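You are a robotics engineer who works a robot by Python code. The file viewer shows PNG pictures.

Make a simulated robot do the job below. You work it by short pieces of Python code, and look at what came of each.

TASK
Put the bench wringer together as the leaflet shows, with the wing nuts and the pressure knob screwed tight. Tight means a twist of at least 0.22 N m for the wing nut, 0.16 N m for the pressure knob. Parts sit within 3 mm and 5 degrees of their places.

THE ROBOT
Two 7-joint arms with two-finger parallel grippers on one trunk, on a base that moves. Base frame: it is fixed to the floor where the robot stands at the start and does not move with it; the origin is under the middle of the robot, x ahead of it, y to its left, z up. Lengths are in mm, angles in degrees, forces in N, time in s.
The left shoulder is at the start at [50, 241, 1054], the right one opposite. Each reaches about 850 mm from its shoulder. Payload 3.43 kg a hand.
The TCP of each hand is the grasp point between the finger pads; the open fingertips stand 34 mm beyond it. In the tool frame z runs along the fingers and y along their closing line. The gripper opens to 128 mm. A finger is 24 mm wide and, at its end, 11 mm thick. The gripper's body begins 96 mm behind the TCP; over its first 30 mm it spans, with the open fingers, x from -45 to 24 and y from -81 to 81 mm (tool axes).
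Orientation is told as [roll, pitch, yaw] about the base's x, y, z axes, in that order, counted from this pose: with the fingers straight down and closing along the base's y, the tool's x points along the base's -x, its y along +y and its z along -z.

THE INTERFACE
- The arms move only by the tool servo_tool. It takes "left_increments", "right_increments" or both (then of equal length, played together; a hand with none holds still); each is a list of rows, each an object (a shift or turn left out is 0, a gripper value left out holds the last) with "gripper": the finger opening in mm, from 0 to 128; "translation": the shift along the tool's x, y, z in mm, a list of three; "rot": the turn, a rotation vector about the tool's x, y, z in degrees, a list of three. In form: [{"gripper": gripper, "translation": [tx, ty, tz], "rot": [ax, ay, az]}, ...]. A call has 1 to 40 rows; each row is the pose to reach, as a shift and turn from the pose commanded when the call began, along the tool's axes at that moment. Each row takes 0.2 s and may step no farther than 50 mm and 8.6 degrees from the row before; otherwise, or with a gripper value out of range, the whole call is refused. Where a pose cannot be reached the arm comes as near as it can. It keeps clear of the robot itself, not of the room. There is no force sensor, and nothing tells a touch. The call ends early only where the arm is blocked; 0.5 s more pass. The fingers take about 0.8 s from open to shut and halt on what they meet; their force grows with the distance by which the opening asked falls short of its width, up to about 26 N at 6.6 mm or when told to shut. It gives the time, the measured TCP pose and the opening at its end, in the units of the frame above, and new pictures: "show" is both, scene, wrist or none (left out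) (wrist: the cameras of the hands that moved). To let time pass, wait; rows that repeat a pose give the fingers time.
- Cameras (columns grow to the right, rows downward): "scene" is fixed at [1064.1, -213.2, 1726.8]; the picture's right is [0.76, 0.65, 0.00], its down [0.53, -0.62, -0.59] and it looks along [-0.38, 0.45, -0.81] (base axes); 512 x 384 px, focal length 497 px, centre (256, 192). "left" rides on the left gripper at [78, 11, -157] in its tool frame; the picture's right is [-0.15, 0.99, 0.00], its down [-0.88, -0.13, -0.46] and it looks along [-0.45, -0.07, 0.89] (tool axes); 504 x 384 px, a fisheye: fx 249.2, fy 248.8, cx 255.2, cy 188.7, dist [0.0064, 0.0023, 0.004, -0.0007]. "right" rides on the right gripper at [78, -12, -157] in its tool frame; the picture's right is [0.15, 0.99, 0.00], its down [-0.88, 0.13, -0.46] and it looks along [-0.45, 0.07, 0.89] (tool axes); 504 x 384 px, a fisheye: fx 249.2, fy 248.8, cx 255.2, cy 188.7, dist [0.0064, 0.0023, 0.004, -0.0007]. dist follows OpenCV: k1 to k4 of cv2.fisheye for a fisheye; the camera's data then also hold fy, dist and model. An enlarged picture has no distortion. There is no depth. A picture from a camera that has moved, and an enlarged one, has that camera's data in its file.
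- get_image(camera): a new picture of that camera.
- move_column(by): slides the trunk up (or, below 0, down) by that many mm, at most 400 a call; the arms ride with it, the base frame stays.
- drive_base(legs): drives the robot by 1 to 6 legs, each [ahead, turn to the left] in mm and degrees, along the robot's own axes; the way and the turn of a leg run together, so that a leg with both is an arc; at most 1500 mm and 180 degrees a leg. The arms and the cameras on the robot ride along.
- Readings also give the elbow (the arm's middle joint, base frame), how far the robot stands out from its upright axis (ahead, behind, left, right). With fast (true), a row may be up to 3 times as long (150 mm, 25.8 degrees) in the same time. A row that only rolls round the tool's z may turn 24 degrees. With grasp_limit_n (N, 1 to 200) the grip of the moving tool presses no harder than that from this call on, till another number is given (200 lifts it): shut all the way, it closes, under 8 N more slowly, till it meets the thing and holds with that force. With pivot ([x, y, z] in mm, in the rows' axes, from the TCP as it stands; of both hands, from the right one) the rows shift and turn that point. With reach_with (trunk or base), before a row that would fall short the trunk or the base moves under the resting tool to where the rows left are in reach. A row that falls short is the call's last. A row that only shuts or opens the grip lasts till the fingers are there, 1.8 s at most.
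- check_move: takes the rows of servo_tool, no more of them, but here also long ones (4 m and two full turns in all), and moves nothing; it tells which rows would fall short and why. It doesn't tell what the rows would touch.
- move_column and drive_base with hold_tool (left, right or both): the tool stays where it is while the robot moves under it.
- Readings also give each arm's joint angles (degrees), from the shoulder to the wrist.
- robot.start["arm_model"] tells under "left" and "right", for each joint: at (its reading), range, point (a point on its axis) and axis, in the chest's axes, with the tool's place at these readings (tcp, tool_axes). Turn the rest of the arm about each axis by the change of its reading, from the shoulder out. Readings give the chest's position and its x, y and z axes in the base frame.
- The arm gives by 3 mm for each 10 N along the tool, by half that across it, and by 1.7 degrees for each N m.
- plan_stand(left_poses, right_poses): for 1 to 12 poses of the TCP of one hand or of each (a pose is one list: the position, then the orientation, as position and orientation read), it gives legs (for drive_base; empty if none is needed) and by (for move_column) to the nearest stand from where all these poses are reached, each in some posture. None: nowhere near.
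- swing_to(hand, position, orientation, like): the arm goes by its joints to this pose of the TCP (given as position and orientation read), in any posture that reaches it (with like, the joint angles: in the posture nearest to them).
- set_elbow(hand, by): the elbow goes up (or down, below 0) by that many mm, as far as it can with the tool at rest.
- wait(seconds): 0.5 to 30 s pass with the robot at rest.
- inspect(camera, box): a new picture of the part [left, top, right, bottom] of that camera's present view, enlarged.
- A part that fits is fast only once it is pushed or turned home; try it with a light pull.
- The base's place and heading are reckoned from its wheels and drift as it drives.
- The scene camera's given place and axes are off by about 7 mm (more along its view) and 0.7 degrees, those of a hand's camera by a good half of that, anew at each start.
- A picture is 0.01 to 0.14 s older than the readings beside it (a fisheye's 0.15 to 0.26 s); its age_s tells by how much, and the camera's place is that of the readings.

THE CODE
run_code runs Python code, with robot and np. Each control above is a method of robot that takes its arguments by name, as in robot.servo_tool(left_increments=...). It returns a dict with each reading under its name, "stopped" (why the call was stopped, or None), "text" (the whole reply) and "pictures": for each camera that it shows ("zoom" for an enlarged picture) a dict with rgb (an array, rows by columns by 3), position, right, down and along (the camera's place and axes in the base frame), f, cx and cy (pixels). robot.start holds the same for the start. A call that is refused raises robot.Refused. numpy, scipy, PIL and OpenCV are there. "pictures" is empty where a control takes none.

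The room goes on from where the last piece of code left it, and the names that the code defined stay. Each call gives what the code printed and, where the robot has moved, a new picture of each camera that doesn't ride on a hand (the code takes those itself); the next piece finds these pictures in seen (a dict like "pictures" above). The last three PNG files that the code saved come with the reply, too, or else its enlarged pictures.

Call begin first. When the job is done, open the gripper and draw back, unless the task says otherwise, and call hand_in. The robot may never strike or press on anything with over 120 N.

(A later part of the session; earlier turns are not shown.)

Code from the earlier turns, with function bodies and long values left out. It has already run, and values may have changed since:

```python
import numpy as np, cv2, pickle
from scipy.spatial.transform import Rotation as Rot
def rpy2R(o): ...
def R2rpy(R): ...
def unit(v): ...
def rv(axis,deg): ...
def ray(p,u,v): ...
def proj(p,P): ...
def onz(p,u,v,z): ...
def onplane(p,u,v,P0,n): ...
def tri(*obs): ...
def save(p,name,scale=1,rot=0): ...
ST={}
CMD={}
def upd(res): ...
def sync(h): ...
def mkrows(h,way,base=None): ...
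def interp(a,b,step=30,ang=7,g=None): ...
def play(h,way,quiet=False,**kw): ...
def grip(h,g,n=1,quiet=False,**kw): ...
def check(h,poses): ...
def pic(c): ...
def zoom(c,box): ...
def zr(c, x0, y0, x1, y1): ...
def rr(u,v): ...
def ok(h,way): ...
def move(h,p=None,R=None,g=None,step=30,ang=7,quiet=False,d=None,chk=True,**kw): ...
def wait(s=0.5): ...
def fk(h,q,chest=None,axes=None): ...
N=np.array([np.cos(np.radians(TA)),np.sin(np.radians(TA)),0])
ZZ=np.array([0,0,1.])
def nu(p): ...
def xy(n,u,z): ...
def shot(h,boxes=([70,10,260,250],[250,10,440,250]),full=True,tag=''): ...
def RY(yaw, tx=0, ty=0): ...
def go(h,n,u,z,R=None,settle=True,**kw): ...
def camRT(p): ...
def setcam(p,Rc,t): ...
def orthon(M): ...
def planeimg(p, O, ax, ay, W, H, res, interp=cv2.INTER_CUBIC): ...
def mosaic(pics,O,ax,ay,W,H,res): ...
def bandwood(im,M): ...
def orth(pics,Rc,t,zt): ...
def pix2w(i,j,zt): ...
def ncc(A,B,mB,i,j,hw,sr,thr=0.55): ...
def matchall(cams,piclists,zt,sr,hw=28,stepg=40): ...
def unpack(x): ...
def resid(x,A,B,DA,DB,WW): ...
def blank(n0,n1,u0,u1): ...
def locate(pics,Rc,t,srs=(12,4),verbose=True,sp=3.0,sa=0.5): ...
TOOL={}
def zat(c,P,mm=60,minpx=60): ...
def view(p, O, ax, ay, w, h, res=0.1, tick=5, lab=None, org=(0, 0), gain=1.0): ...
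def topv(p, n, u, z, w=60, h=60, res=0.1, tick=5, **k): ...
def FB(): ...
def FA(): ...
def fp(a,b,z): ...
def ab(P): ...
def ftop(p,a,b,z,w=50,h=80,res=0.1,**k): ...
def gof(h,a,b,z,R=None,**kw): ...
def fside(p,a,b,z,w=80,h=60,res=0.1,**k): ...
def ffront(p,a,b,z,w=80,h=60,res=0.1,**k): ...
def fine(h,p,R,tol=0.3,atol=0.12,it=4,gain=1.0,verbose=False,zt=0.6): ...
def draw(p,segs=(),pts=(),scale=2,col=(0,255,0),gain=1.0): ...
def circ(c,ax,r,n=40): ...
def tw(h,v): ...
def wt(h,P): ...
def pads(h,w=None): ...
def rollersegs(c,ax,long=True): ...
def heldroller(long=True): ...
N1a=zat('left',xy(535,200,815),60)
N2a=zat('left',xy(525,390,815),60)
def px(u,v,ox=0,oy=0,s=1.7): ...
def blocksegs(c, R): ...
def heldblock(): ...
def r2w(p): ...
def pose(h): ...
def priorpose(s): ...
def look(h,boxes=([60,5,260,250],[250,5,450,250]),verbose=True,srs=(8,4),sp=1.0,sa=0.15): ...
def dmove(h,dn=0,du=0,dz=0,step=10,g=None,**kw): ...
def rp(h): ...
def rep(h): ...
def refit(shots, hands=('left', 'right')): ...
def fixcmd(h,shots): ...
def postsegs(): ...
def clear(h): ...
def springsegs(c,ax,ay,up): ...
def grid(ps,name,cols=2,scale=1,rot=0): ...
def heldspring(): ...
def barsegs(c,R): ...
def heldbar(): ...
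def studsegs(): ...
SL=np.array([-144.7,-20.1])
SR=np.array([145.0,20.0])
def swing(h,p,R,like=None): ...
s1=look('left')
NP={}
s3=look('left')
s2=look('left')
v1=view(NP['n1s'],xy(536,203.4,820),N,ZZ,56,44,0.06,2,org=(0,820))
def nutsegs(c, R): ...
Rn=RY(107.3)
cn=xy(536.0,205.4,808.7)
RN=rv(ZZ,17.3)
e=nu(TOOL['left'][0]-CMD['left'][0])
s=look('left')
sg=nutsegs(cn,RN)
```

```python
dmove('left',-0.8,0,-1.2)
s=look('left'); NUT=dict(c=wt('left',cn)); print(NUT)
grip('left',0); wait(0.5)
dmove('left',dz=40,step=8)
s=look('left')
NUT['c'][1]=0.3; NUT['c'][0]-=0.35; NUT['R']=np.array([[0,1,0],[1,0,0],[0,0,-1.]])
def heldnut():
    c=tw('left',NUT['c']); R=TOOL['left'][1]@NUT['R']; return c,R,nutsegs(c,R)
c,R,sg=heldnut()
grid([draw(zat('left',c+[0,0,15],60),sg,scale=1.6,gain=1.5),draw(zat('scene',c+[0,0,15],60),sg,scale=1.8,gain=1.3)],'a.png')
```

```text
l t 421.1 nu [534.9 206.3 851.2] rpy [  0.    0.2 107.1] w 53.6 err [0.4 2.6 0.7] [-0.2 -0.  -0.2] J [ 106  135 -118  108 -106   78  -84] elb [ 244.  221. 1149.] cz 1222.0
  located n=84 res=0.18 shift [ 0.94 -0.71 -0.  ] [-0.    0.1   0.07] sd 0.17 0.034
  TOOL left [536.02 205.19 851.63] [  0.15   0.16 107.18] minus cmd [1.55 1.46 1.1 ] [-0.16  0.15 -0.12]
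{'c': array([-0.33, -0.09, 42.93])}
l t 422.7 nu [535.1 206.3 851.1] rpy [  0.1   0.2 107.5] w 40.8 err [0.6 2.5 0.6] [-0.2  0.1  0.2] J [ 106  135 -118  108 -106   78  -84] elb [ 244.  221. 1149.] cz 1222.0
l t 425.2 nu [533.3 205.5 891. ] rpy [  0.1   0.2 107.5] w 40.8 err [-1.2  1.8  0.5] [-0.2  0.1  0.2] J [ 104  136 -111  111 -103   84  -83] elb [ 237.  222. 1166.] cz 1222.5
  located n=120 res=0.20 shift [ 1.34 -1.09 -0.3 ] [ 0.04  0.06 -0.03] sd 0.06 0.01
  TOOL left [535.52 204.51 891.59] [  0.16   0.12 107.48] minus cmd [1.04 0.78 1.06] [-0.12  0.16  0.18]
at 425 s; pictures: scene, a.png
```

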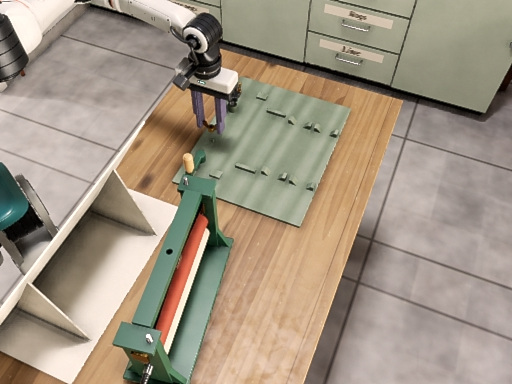

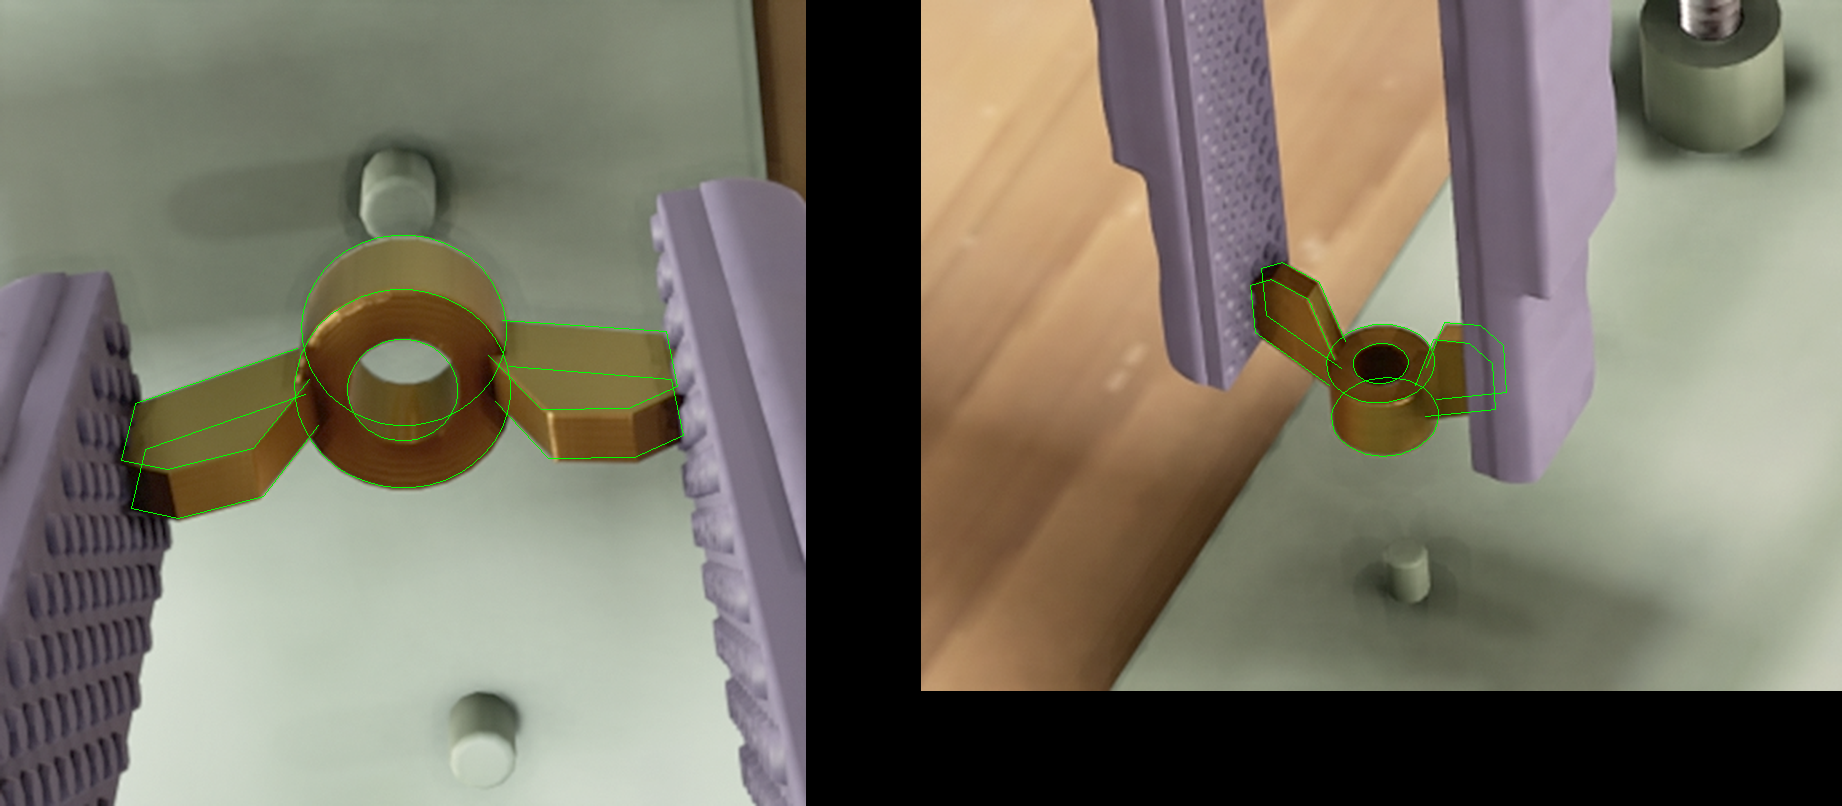

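```python
go('left',600,200,1060,RY(130))
go('left',700,100,1110,RY(170))
gof('left',0,40,1110,RY(210))
YAW=276.0
def nutcmd(S,z,yaw,corr=(0,0)):
    R=RY(yaw); return fp(S[0]+corr[0],S[1]+corr[1],z)-R@NUT['c'],R
p,R=nutcmd(SR,1060,YAW); go('left',*nu(p),R)
p,R=nutcmd(SR,1031,YAW); go('left',*nu(p),R,step=6)
s=look('left'); c,R,sg=heldnut(); print(ab(c))
def studsegs(): return [(circ(fp(*SL,1025.7),ZZ,3),(255,255,0)),(circ(fp(*SR,1025.7),ZZ,3),(255,255,0))]
sg+=studsegs()
grid([draw(zat('left',c+[0,0,5],60),sg,scale=1.6,gain=1.3),draw(zat('scene',c+[0,0,5],60),sg,scale=1.8)],'a.png')
```

```text
l t 427.6 nu [ 600.4  201.5 1060.3] rpy [  0.2   0.  130. ] w 40.8 err [0.4 1.5 0.3] [-0.1  0.2 -0. ] J [ 88 121 -77 102 -86 101 -57] elb [ 308.  231. 1242.] cz 1228.5
l t 429.8 nu [ 702.6  102.2 1110.5] rpy [  0.3   0.  169.9] w 40.8 err [2.6 2.2 0.5] [-0.3  0.1 -0.1] J [ 78  96 -57  92 -88 111  -3] elb [ 440.  197. 1237.] cz 1225.2
l t 432.8 nu [ 708.5 -193.  1112.9] rpy [   0.1    0.1 -149.8] w 40.8 err [0.  2.3 2.9] [-0.1 -0.1  0.2] J [ 97  59 -77  97 -84 108  81] elb [ 579.   62. 1250.] cz 1227.8
l t 435.8 nu [ 713.9 -338.2 1104.2] rpy [  0.   -0.4 -83.9] w 40.8 err [1.6 2.7 1.3] [-0.4  0.1  0.1] J [ 99  34 -83  79 -85 103 153] elb [ 612.  -62. 1276.] cz 1229.6
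l t 437.5 nu [ 713.5 -339.3 1075.6] rpy [  0.   -0.3 -83.8] w 40.8 err [1.2 1.6 1.7] [-0.3  0.1  0.2] J [ 96  35 -84  81 -86 100 153] elb [ 613.  -57. 1257.] cz 1229.6
  located n=263 res=0.23 shift [-0.34  0.35  0.66] [-0.01 -0.07 -0.06] sd 0.11 0.014
  TOOL left [ 713.61 -338.61 1075.91] [  0.1   -0.36 -83.95] minus cmd [1.31 2.32 1.98] [-0.37 -0.03  0.05]
[ 143.2    21.65 1032.99]
at 438 s; pictures: scene, a.png
```

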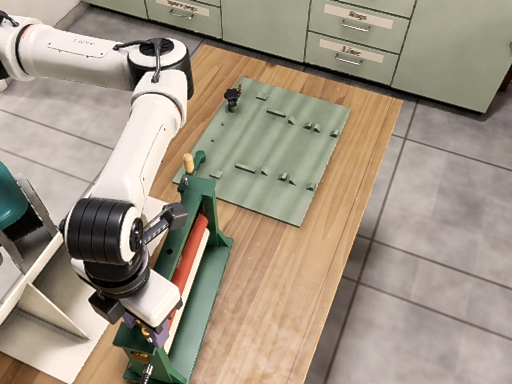

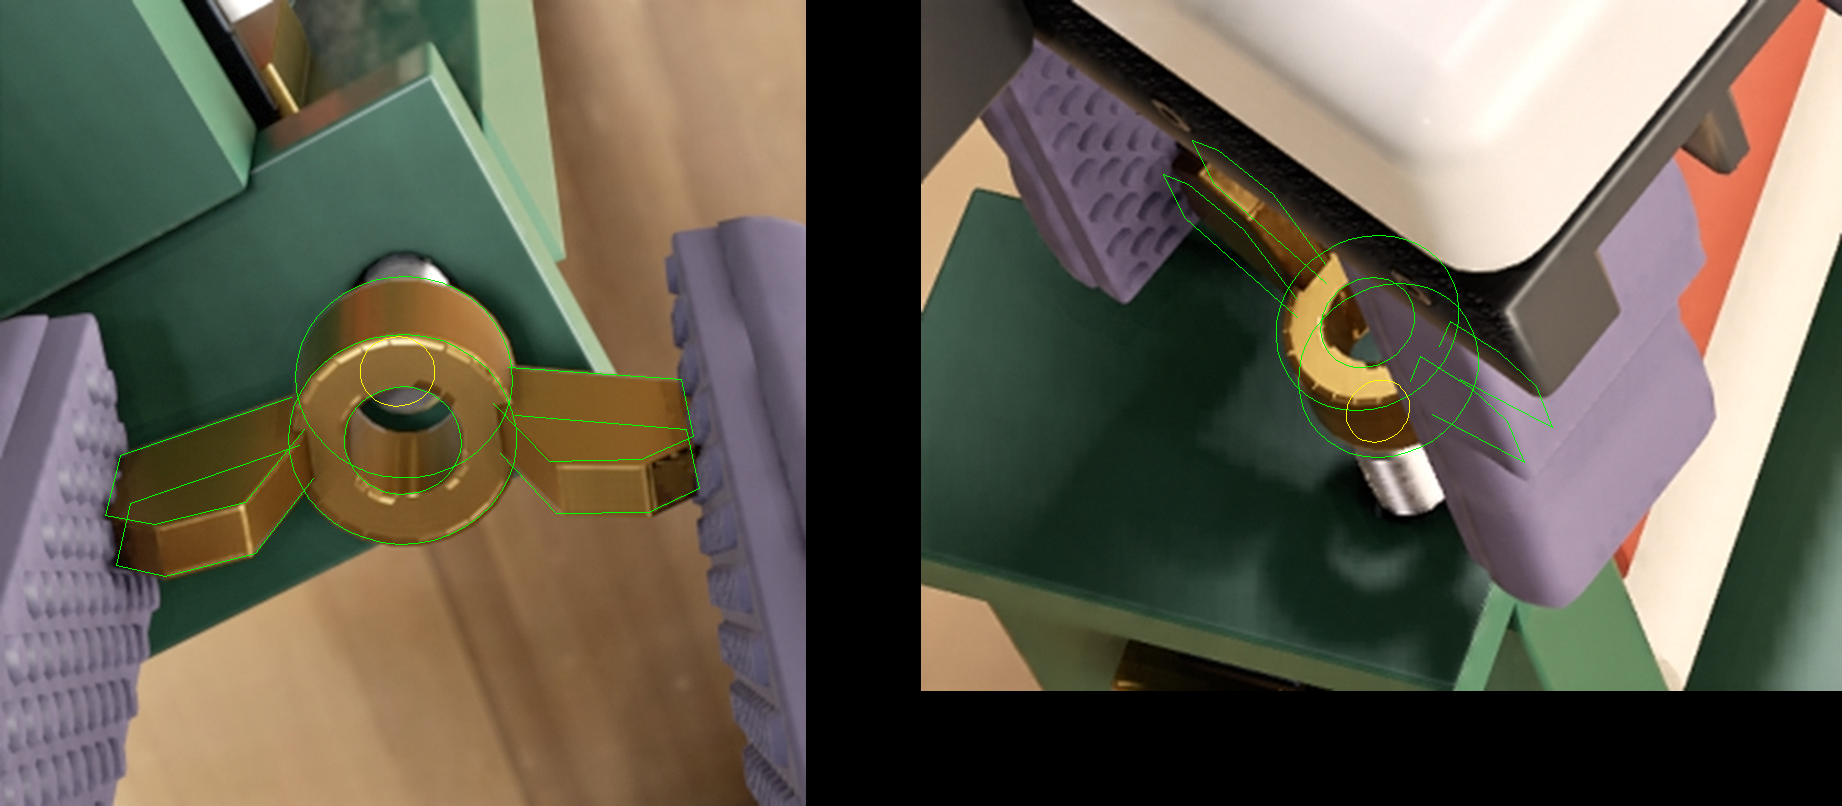

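```python
CMD['left']=(CMD['left'][0]+xy(1.3,2.3,1.5),CMD['left'][1])
corr=np.zeros(2); zc=0
def centre(S,z,yaw,held,cmdf,tol=0.35,it=5):
    global corr,zc
    for k in range(it):
        p,R=cmdf(S,z+zc,yaw,corr); go('left',*nu(p),R,step=3,quiet=True,chk=False)
        s=look('left',verbose=False); c=ab(held()[0]); e=c[:2]-S; print('centre',k,c,'err',e,'tilt',nu(TOOL['left'][1][:,2])[:2]*57.3)
        if np.linalg.norm(e)<tol: break
        corr=corr-0.7*e; zc-=0.5*(c[2]-z)
    return s
s=centre(SR,1028,YAW,heldnut,nutcmd); print(corr,zc)
c,R,sg=heldnut(); sg+=studsegs()
grid([draw(zat('left',c+[0,0,5],60),sg,scale=1.4,gain=1.3),draw(zat('scene',c+[0,0,5],60),sg,scale=1.6)],'a.png')
```

```text
centre 0 [ 144.69   20.87 1028.68] err [-0.31  0.87] tilt [ 0.03 -0.38]
centre 1 [ 144.82   19.97 1028.58] err [-0.18 -0.03] tilt [ 0.03 -0.37]
[ 0.21 -0.61] -0.34019019116578875
at 440 s; pictures: scene, a.png
```

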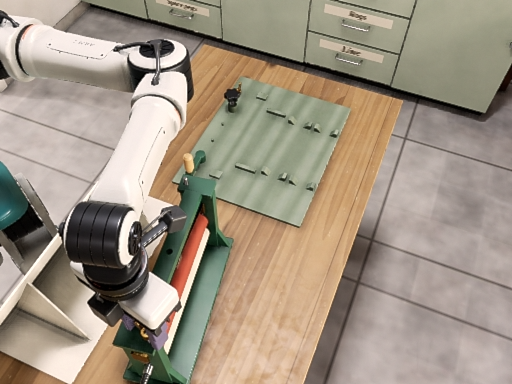

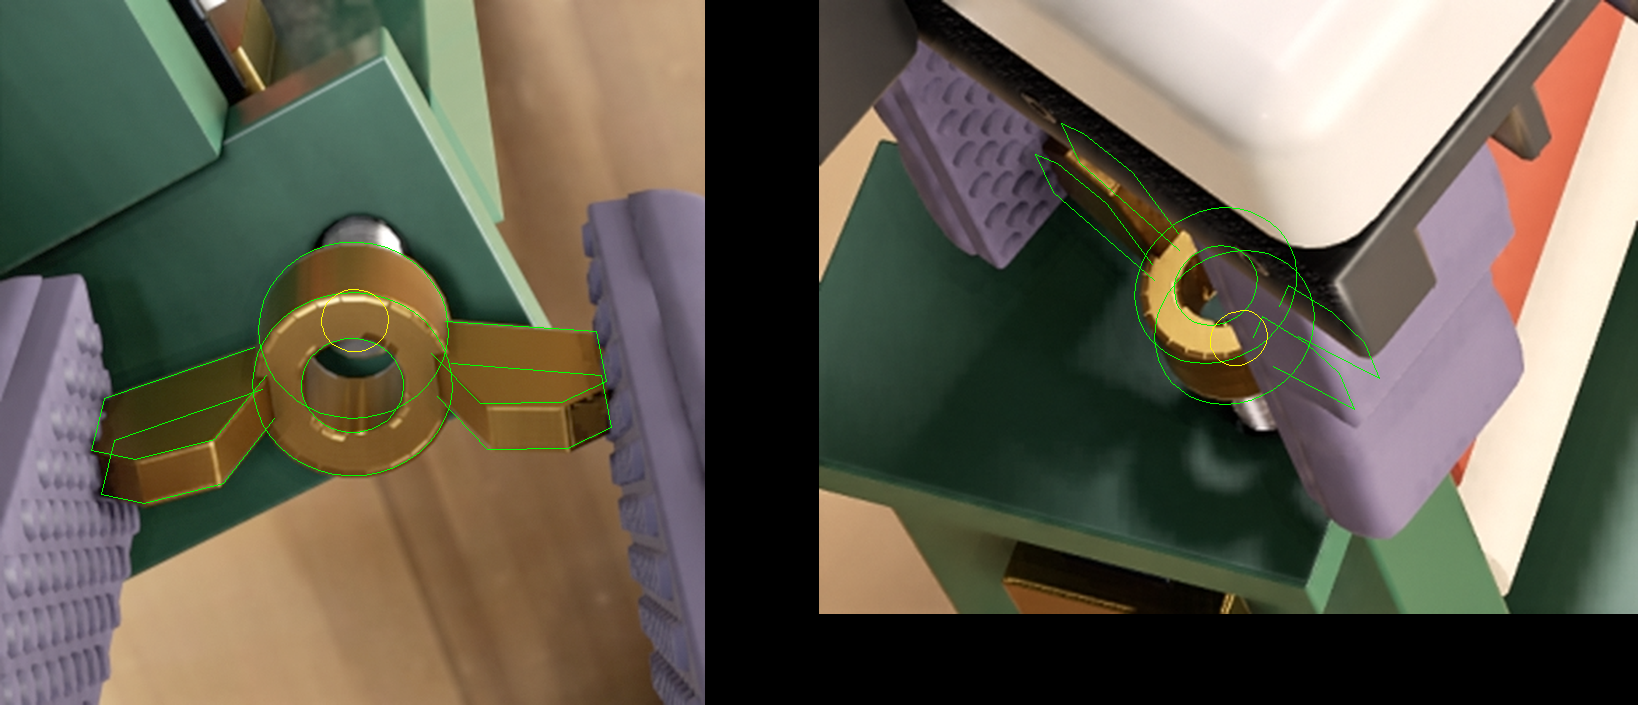

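```python
for z in (1026,1024.5,1023,1021.5,1020):
    p,R=nutcmd(SR,z+zc,YAW,corr); go('left',*nu(p),R,step=3,quiet=True,chk=False)
    s=look('left',verbose=False); c=ab(heldnut()[0]); print(z,c,'lag',round(c[2]-z,2),ST['left_gripper_width'])
    if c[2]-z>1.8: break
ZC=z
c,R,sg=heldnut(); sg+=studsegs()
grid([draw(zat('left',c+[0,0,5],60),sg,scale=1.4,gain=1.3),draw(zat('scene',c+[0,0,5],60),sg,scale=1.6)],'a.png')
```

```text
1026 [ 144.86   19.95 1026.38] lag 0.38 40.8
1024.5 [ 145.08   18.98 1025.25] lag 0.75 40.8
1023 [ 145.03   20.01 1023.03] lag 0.03 40.8
1021.5 [ 144.95   19.77 1022.3 ] lag 0.8 40.8
1020 [ 145.02   19.83 1020.03] lag 0.03 40.8
at 445 s; pictures: scene, a.png
```

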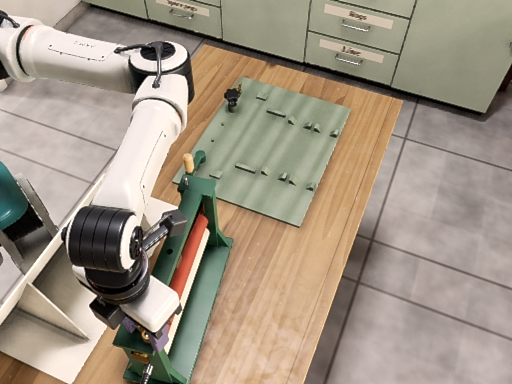

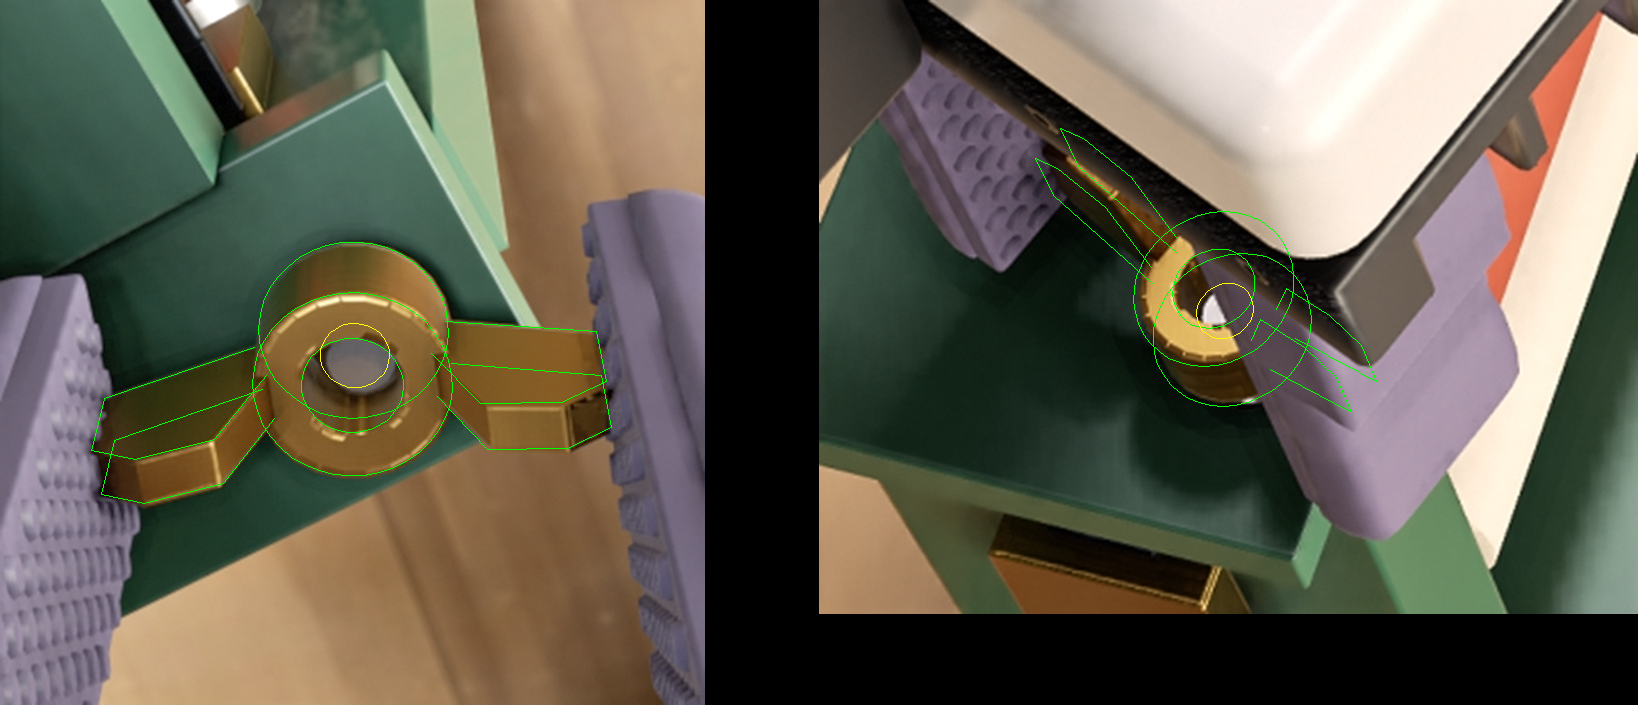

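```python
for z in (1018.5,1017,1015.5,1014,1012.5,1011,1009.5,1008):
    p,R=nutcmd(SR,z+zc,YAW,corr); go('left',*nu(p),R,step=3,quiet=True,chk=False)
    s=look('left',verbose=False); c=ab(heldnut()[0]); print(z,c,'lag',round(c[2]-z,2),ST['left_gripper_width'])
    if c[2]-z>1.6: break
ZC=z
c,R,sg=heldnut(); sg+=studsegs()
grid([draw(zat('left',c+[0,0,5],60),sg,scale=1.4,gain=1.3),draw(zat('scene',c+[0,0,5],60),sg,scale=1.6)],'a.png')
```

```text
1018.5 [ 145.04   19.74 1019.35] lag 0.85 40.8
1017 [ 145.06   19.74 1017.11] lag 0.11 40.8
1015.5 [ 145.3    19.87 1015.97] lag 0.47 40.8
1014 [ 145.69   20.13 1014.39] lag 0.39 40.8
1012.5 [ 145.65   20.12 1014.37] lag 1.87 40.8
at 449 s; pictures: scene, a.png
```

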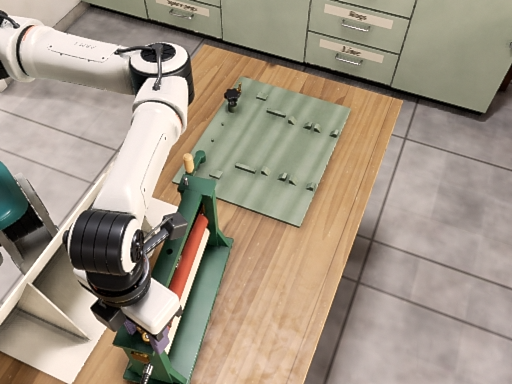

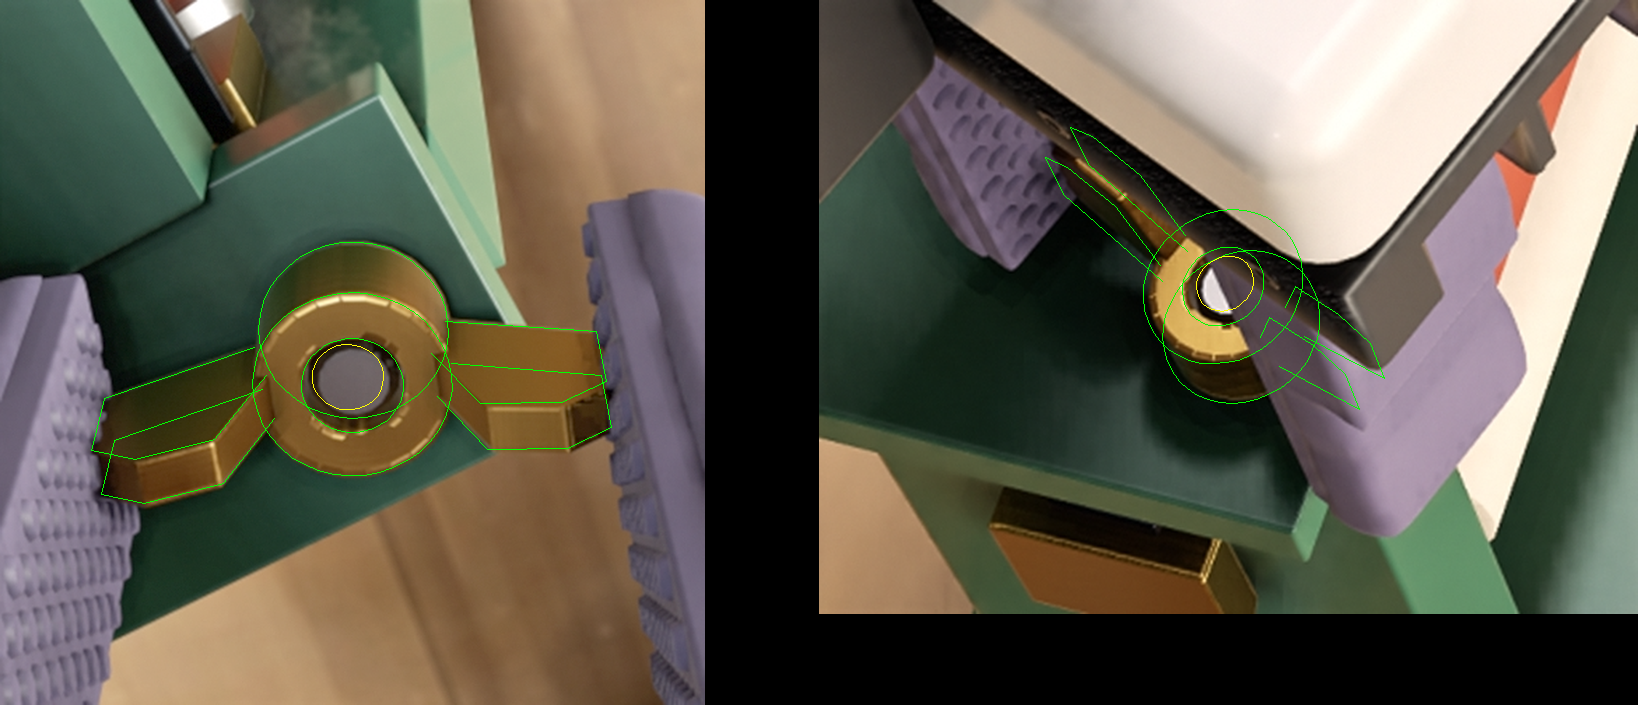

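```python
def turn(cmdf,S,z0,z1,y0,y1,stepdeg=8):
    n=int(np.ceil(abs(y1-y0)/stepdeg)); way=[cmdf(S,z0+(z1-z0)*i/n+zc,y0+(y1-y0)*i/n,corr) for i in range(1,n+1)]
    if not ok('left',way): raise RuntimeError('reach')
    play('left',way,quiet=True); wait(0.5)
def status(held,z):
    s=look('left',verbose=False); c=ab(held()[0]); lag=Rot.from_matrix(TOOL['left'][1]@CMD['left'][1].T).as_rotvec(degrees=True)
    print('yaw',round(YAW,1),'zcmd',round(z,2),'at',c,'dz',round(c[2]-z,2),'lag',nu(lag),'w',ST['left_gripper_width'],'J7',ST['left_joint angles'][6])
    return c,lag
ims=[]
for k in range(3):
    turn(nutcmd,SR,ZC,ZC-0.25,YAW,YAW-60); YAW-=60; ZC-=0.25
    c,lag=status(heldnut,ZC); c_,R,sg=heldnut(); ims.append(draw(zat('left',c_+[0,0,5],60),sg+studsegs(),scale=1.2,gain=1.3))
    if lag[2]>0.8: break
grid(ims,'a.png',3)
```

```text
yaw 216.0 zcmd 1012.25 at [ 145.25   19.89 1014.37] dz 2.12 lag [-0.25  0.01  0.3 ] w 40.8 J7 93.8
yaw 156.0 zcmd 1012.0 at [ 144.75   19.9  1014.03] dz 2.03 lag [-0.08  0.1  -0.01] w 40.8 J7 33.4
yaw 96.0 zcmd 1011.75 at [ 144.65   20.27 1013.7 ] dz 1.95 lag [0.15 0.11 0.29] w 40.8 J7 -26.3
at 457 s; pictures: scene, a.png
```

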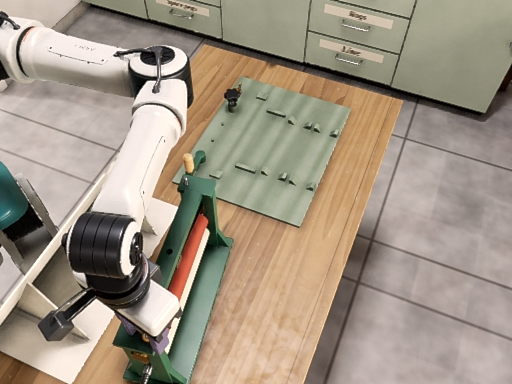

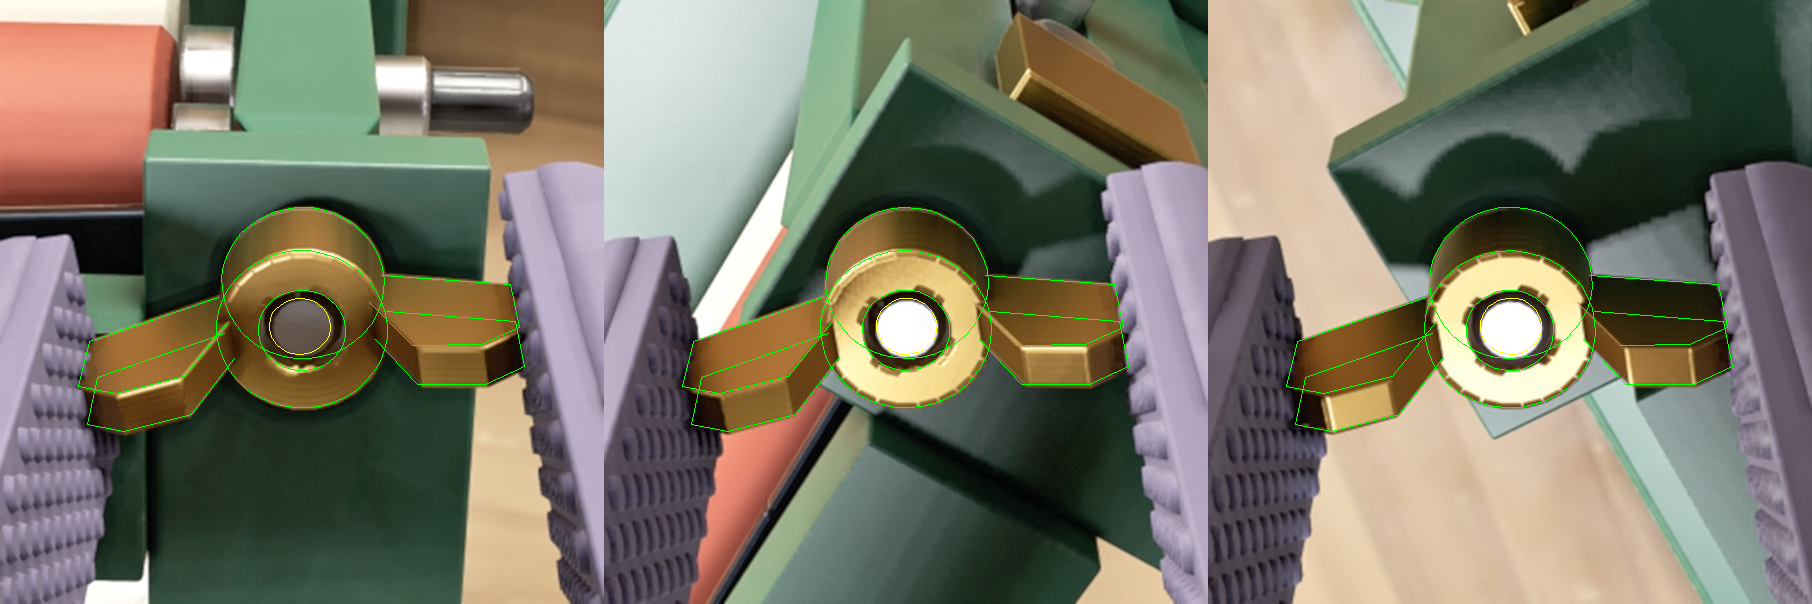

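```python
PITCH=2.0
ZC+=0.8
def stroke(cmdf,S,held,dy,step=60,lim=0.8,ims=None):
    global YAW,ZC
    n=int(np.ceil(dy/step))
    for k in range(n):
        d=dy/n; turn(cmdf,S,ZC,ZC-PITCH*d/360,YAW,YAW-d); YAW-=d; ZC-=PITCH*d/360
        c,lag=status(held,ZC)
        if lag[2]>lim: return c,lag,True
    return c,lag,False
def rewind(cmdf,S,z,dy,w):
    global YAW,ZC
    grip('left',w,quiet=True); wait(0.5)
    p,R=cmdf(S,z+zc,YAW,corr); go('left',*nu(p),R,quiet=True,chk=False)
    turn(cmdf,S,z,z,YAW,YAW+dy); YAW+=dy; ZC=z
    s=look('left',verbose=False)
c,lag,t_=stroke(nutcmd,SR,heldnut,132,66)
zn=c[2]
rewind(nutcmd,SR,zn-0.4,180,54)
c_,R,sg=heldnut(); print(ab(c_))
grid([draw(zat('left',c_+[0,0,5],70),sg+studsegs(),scale=1.4,gain=1.3),draw(zat('scene',c_+[0,0,5],70),sg+studsegs(),scale=1.6)],'a.png')
```

```text
yaw 30.0 zcmd 1012.18 at [ 144.93   20.69 1013.67] dz 1.49 lag [0.06 0.05 0.27] w 40.8 J7 -92.1
yaw -36.0 zcmd 1011.82 at [ 145.37   20.56 1013.34] dz 1.52 lag [ 0.09 -0.16  0.35] w 40.8 J7 -157.9
[ 144.73   19.44 1013.11]
at 469 s; pictures: scene, a.png
```

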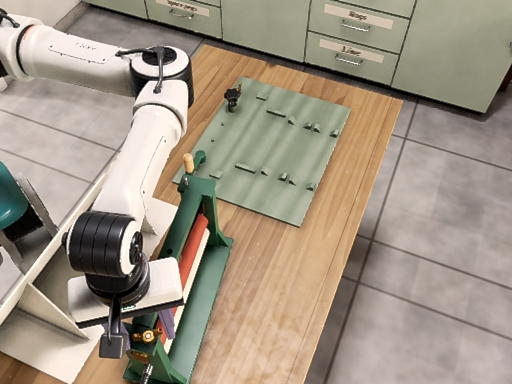

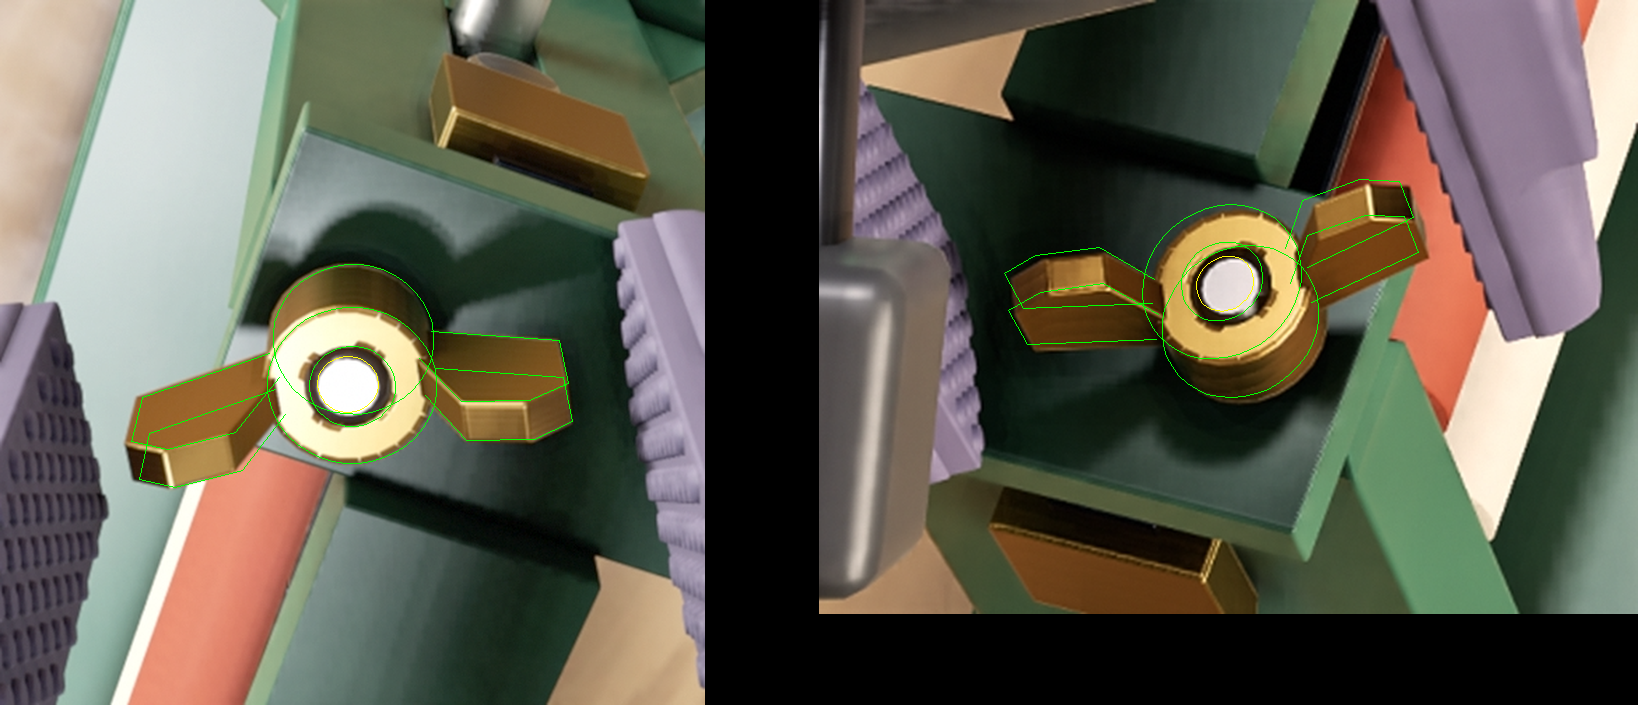

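```python
PITCH=1.25; corr=corr+np.array([0.2,0.45])
def stroke(cmdf,S,held,dy,step=60,lim=0.8,w0=None):
    global YAW,ZC
    n=int(np.ceil(dy/step)); w0=ST['left_gripper_width']
    for k in range(n):
        d=dy/n; turn(cmdf,S,ZC,ZC-PITCH*d/360,YAW,YAW-d); YAW-=d; ZC-=PITCH*d/360
        c,lag=status(held,ZC)
        if lag[2]>lim or abs(ST['left_gripper_width']-w0)>0.45: return c,lag,True
    return c,lag,False
def regrip(OBJ,S,zn):
    global ZC
    c=wt('left',fp(*S,zn)); print(' regrip offset',c)
    OBJ['c']=np.array([c[0],0.3,c[2]]); 
    ZC=ab(CMD['left'][0]+CMD['left'][1]@OBJ['c'])[2]-zc
    grip('left',0,quiet=True); wait(0.5)
def nutpic(sc=1.3):
    c_,R,sg=heldnut(); return draw(zat('left',c_+[0,0,5],70),sg+studsegs(),scale=sc,gain=1.3)
ims=[]
for k in range(5):
    regrip(NUT,SR,zn)
    c,lag,t_=stroke(nutcmd,SR,heldnut,180,90)
    zn=c[2]; ims.append(nutpic(1.0))
    if t_: print('RESIST'); break
    NUT['c']=np.array([0,0.3,42.9]); rewind(nutcmd,SR,zn-0.3,180,54)
grid(ims,'a.png',3)
```

```text
regrip offset [-0.18 -0.06 42.7 ]
yaw 54.0 zcmd 1012.86 at [ 144.95   20.6  1013.06] dz 0.2 lag [0.03 0.15 0.19] w 41.0 J7 -68.3
yaw -36.0 zcmd 1012.54 at [ 145.23   20.44 1012.72] dz 0.18 lag [-0.06 -0.23  0.29] w 41.0 J7 -157.9
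 regrip offset [-0.33  0.91 43.38]
yaw 54.0 zcmd 1011.63 at [ 144.97   20.49 1012.4 ] dz 0.77 lag [-0.04  0.29 -0.06] w 40.7 J7 -68.6
yaw -36.0 zcmd 1011.32 at [ 145.18   20.43 1012.02] dz 0.7 lag [-0.09 -0.09  0.35] w 40.7 J7 -158.0
 regrip offset [-0.34  0.68 43.19]
yaw 54.0 zcmd 1011.12 at [ 145.07   20.49 1011.93] dz 0.81 lag [-0.07  0.04 -0.02] w 40.8 J7 -68.4
yaw -36.0 zcmd 1010.8 at [ 145.09   20.36 1011.58] dz 0.77 lag [0.01 0.09 0.14] w 40.8 J7 -158.3
 regrip offset [-0.11  0.16 42.83]
yaw 54.0 zcmd 1011.03 at [ 144.94   20.6  1011.25] dz 0.22 lag [-0.09  0.22  0.33] w 41.1 J7 -68.2
yaw -36.0 zcmd 1010.72 at [ 145.25   20.46 1010.95] dz 0.23 lag [-0.04  0.01  0.18] w 41.1 J7 -158.2
 regrip offset [-0.38  0.88 42.61]
yaw 54.0 zcmd 1010.62 at [ 144.91   20.63 1010.64] dz 0.02 lag [0.1  0.06 0.18] w 40.7 J7 -68.1
yaw -36.0 zcmd 1010.31 at [ 145.26   20.52 1010.31] dz 0.01 lag [-0.2  -0.18 -0.02] w 40.7 J7 -158.2
at 549 s; pictures: scene, a.png
```

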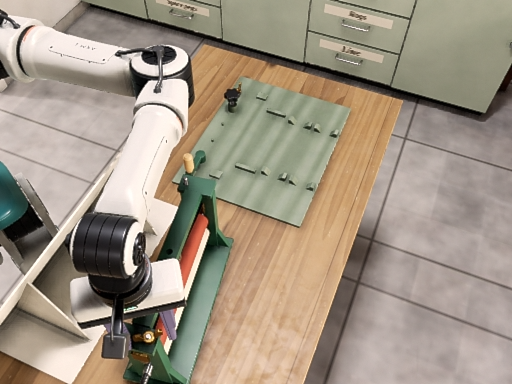

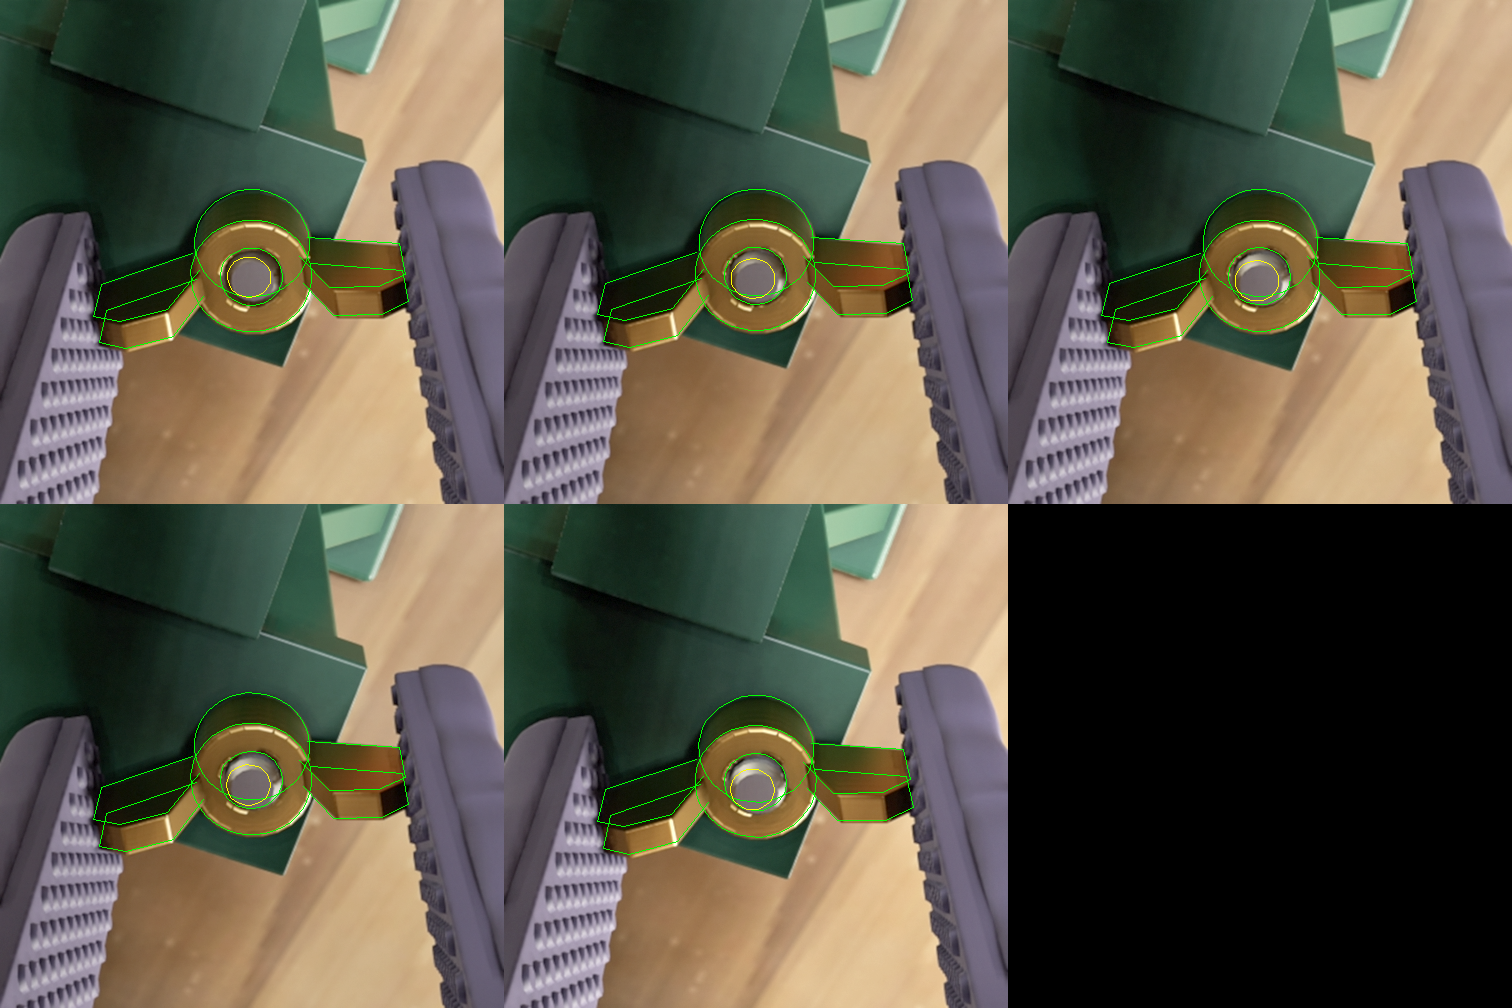

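```python
def lagz(): return Rot.from_matrix(pose('left')[1]@CMD['left'][1].T).as_rotvec(degrees=True)[2]
def creep(cmdf,S,ymin,step=6,lim=0.8):
    global YAW,ZC
    w0=ST['left_gripper_width']; log=[]
    while YAW-step>=ymin-0.01:
        YAW-=step; ZC-=PITCH*step/360
        play('left',[cmdf(S,ZC+zc,YAW,corr)],quiet=True); wait(0.5)
        log.append((round(YAW,1),round(float(lagz()),2),ST['left_gripper_width']))
        if log[-1][1]>lim or abs(ST['left_gripper_width']-w0)>0.45: print(log); return True
    print(log); return False
for k in range(2):
    regrip(NUT,SR,zn)
    t_=creep(nutcmd,SR,-36)
    c,lag=status(heldnut,ZC); zn=c[2]
    if t_: print('RESIST'); break
    NUT['c']=np.array([0,0.3,42.9]); rewind(nutcmd,SR,zn-0.3,180,54)
save(nutpic(1.6),'a.png')
```

```text
regrip offset [-0.1   1.24 42.5 ]
[(138.0, 0.1, 40.9), (132.0, 0.2, 40.9), (126.0, 0.09, 40.9), (120.0, -0.0, 40.9), (114.0, 0.3, 40.9), (108.0, 0.3, 40.9), (102.0, -0.01, 40.9), (96.0, 0.29, 40.9), (90.0, -0.11, 40.9), (84.0, 0.2, 40.9), (78.0, 0.3, 40.9), (72.0, -0.0, 40.9), (66.0, 0.2, 40.9), (60.0, -0.0, 40.9), (54.0, 0.4, 40.9), (48.0, 0.2, 40.9), (42.0, -0.1, 40.9), (36.0, 0.3, 40.9), (30.0, -0.1, 40.9), (24.0, 0.5, 40.9), (18.0, 0.1, 40.9), (12.0, 0.2, 40.9), (6.0, 0.1, 40.9), (0.0, 0.3, 40.9), (-6.0, 0.1, 40.9), (-12.0, 0.2, 40.9), (-18.0, 0.1, 40.9), (-24.0, 0.1, 40.9), (-30.0, 0.2, 40.9), (-36.0, 0.1, 40.9)]
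yaw -36.0 zcmd 1009.79 at [ 145.38   20.47 1009.91] dz 0.12 lag [-0.17  0.2   0.2 ] w 40.9 J7 -158.3
 regrip offset [ 0.04  1.65 42.65]
[(138.0, 0.2, 40.6), (132.0, 0.1, 40.6), (126.0, 0.5, 40.6), (120.0, 0.3, 40.6), (114.0, 0.3, 40.6), (108.0, 0.19, 40.6), (102.0, 0.3, 40.6), (96.0, 0.29, 40.6), (90.0, -0.01, 40.6), (84.0, 0.4, 40.6), (78.0, 0.2, 40.6), (72.0, 0.3, 40.6), (66.0, 0.4, 40.6), (60.0, 0.6, 40.6), (54.0, 0.3, 40.6), (48.0, 0.2, 40.6), (42.0, 0.6, 40.6), (36.0, 0.3, 40.6), (30.0, 0.4, 40.6), (24.0, 0.3, 40.6), (18.0, 0.4, 40.9), (12.0, 0.4, 40.9), (6.0, 0.6, 40.9), (0.0, 0.6, 40.9), (-6.0, 0.49, 40.8), (-12.0, 0.3, 40.7), (-18.0, 0.39, 40.2), (-24.0, -0.2, 38.5)]
yaw -24.0 zcmd 1009.28 at [ 145.97   21.06 1010.66] dz 1.38 lag [-0.33  0.18 -0.08] w 38.5 J7 -146.9
RESIST
at 622 s; pictures: scene, a.png
```

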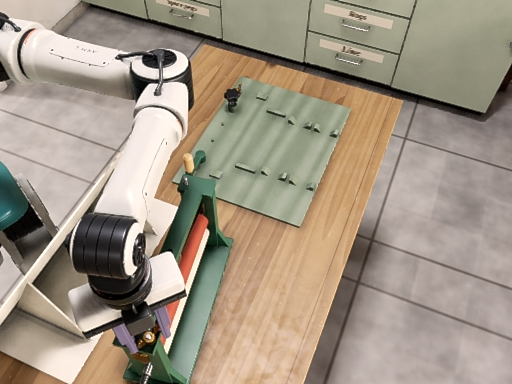

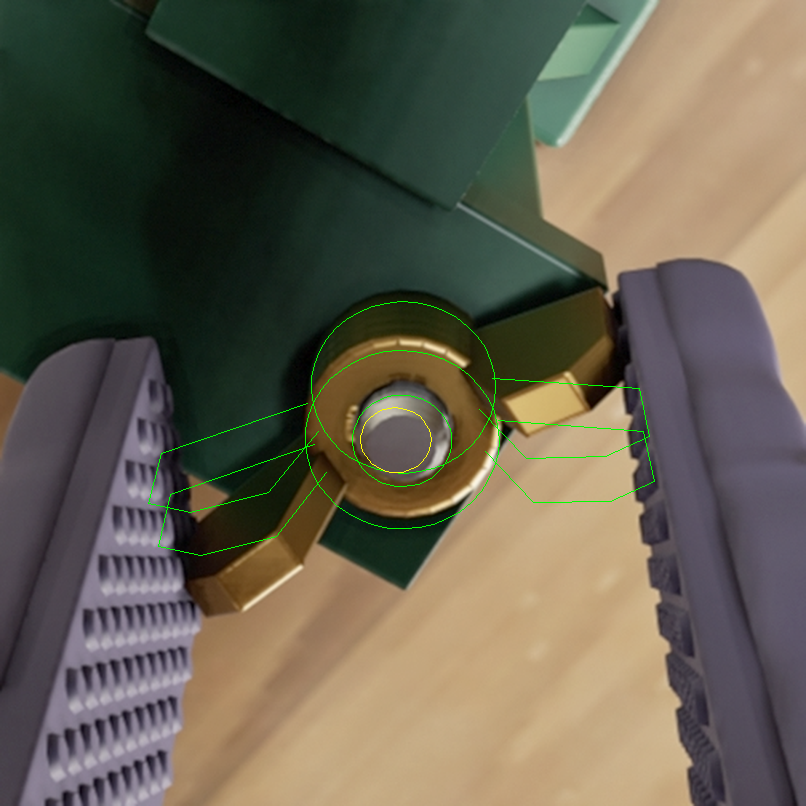

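```python
NUT['c']=np.array([0,0.3,42.9]); rewind(nutcmd,SR,1008.9,115,54)
c_,R,sg=heldnut(); print(ab(c_),YAW)
def nutat(S,z,yaw): return nutsegs(fp(*S,z),rv(ZZ,yaw+90))
a=zat('left',c_+[0,0,5],70); b=zat('scene',c_+[0,0,5],70)
sg=nutat(SR,1009.2,1)
grid([draw(a,sg+pads('left'),scale=1.4,gain=1.3),draw(b,sg,scale=1.6)],'a.png')
```

```text
[ 144.38   21.66 1010.  ] 91.0
at 628 s; pictures: scene, a.png
```

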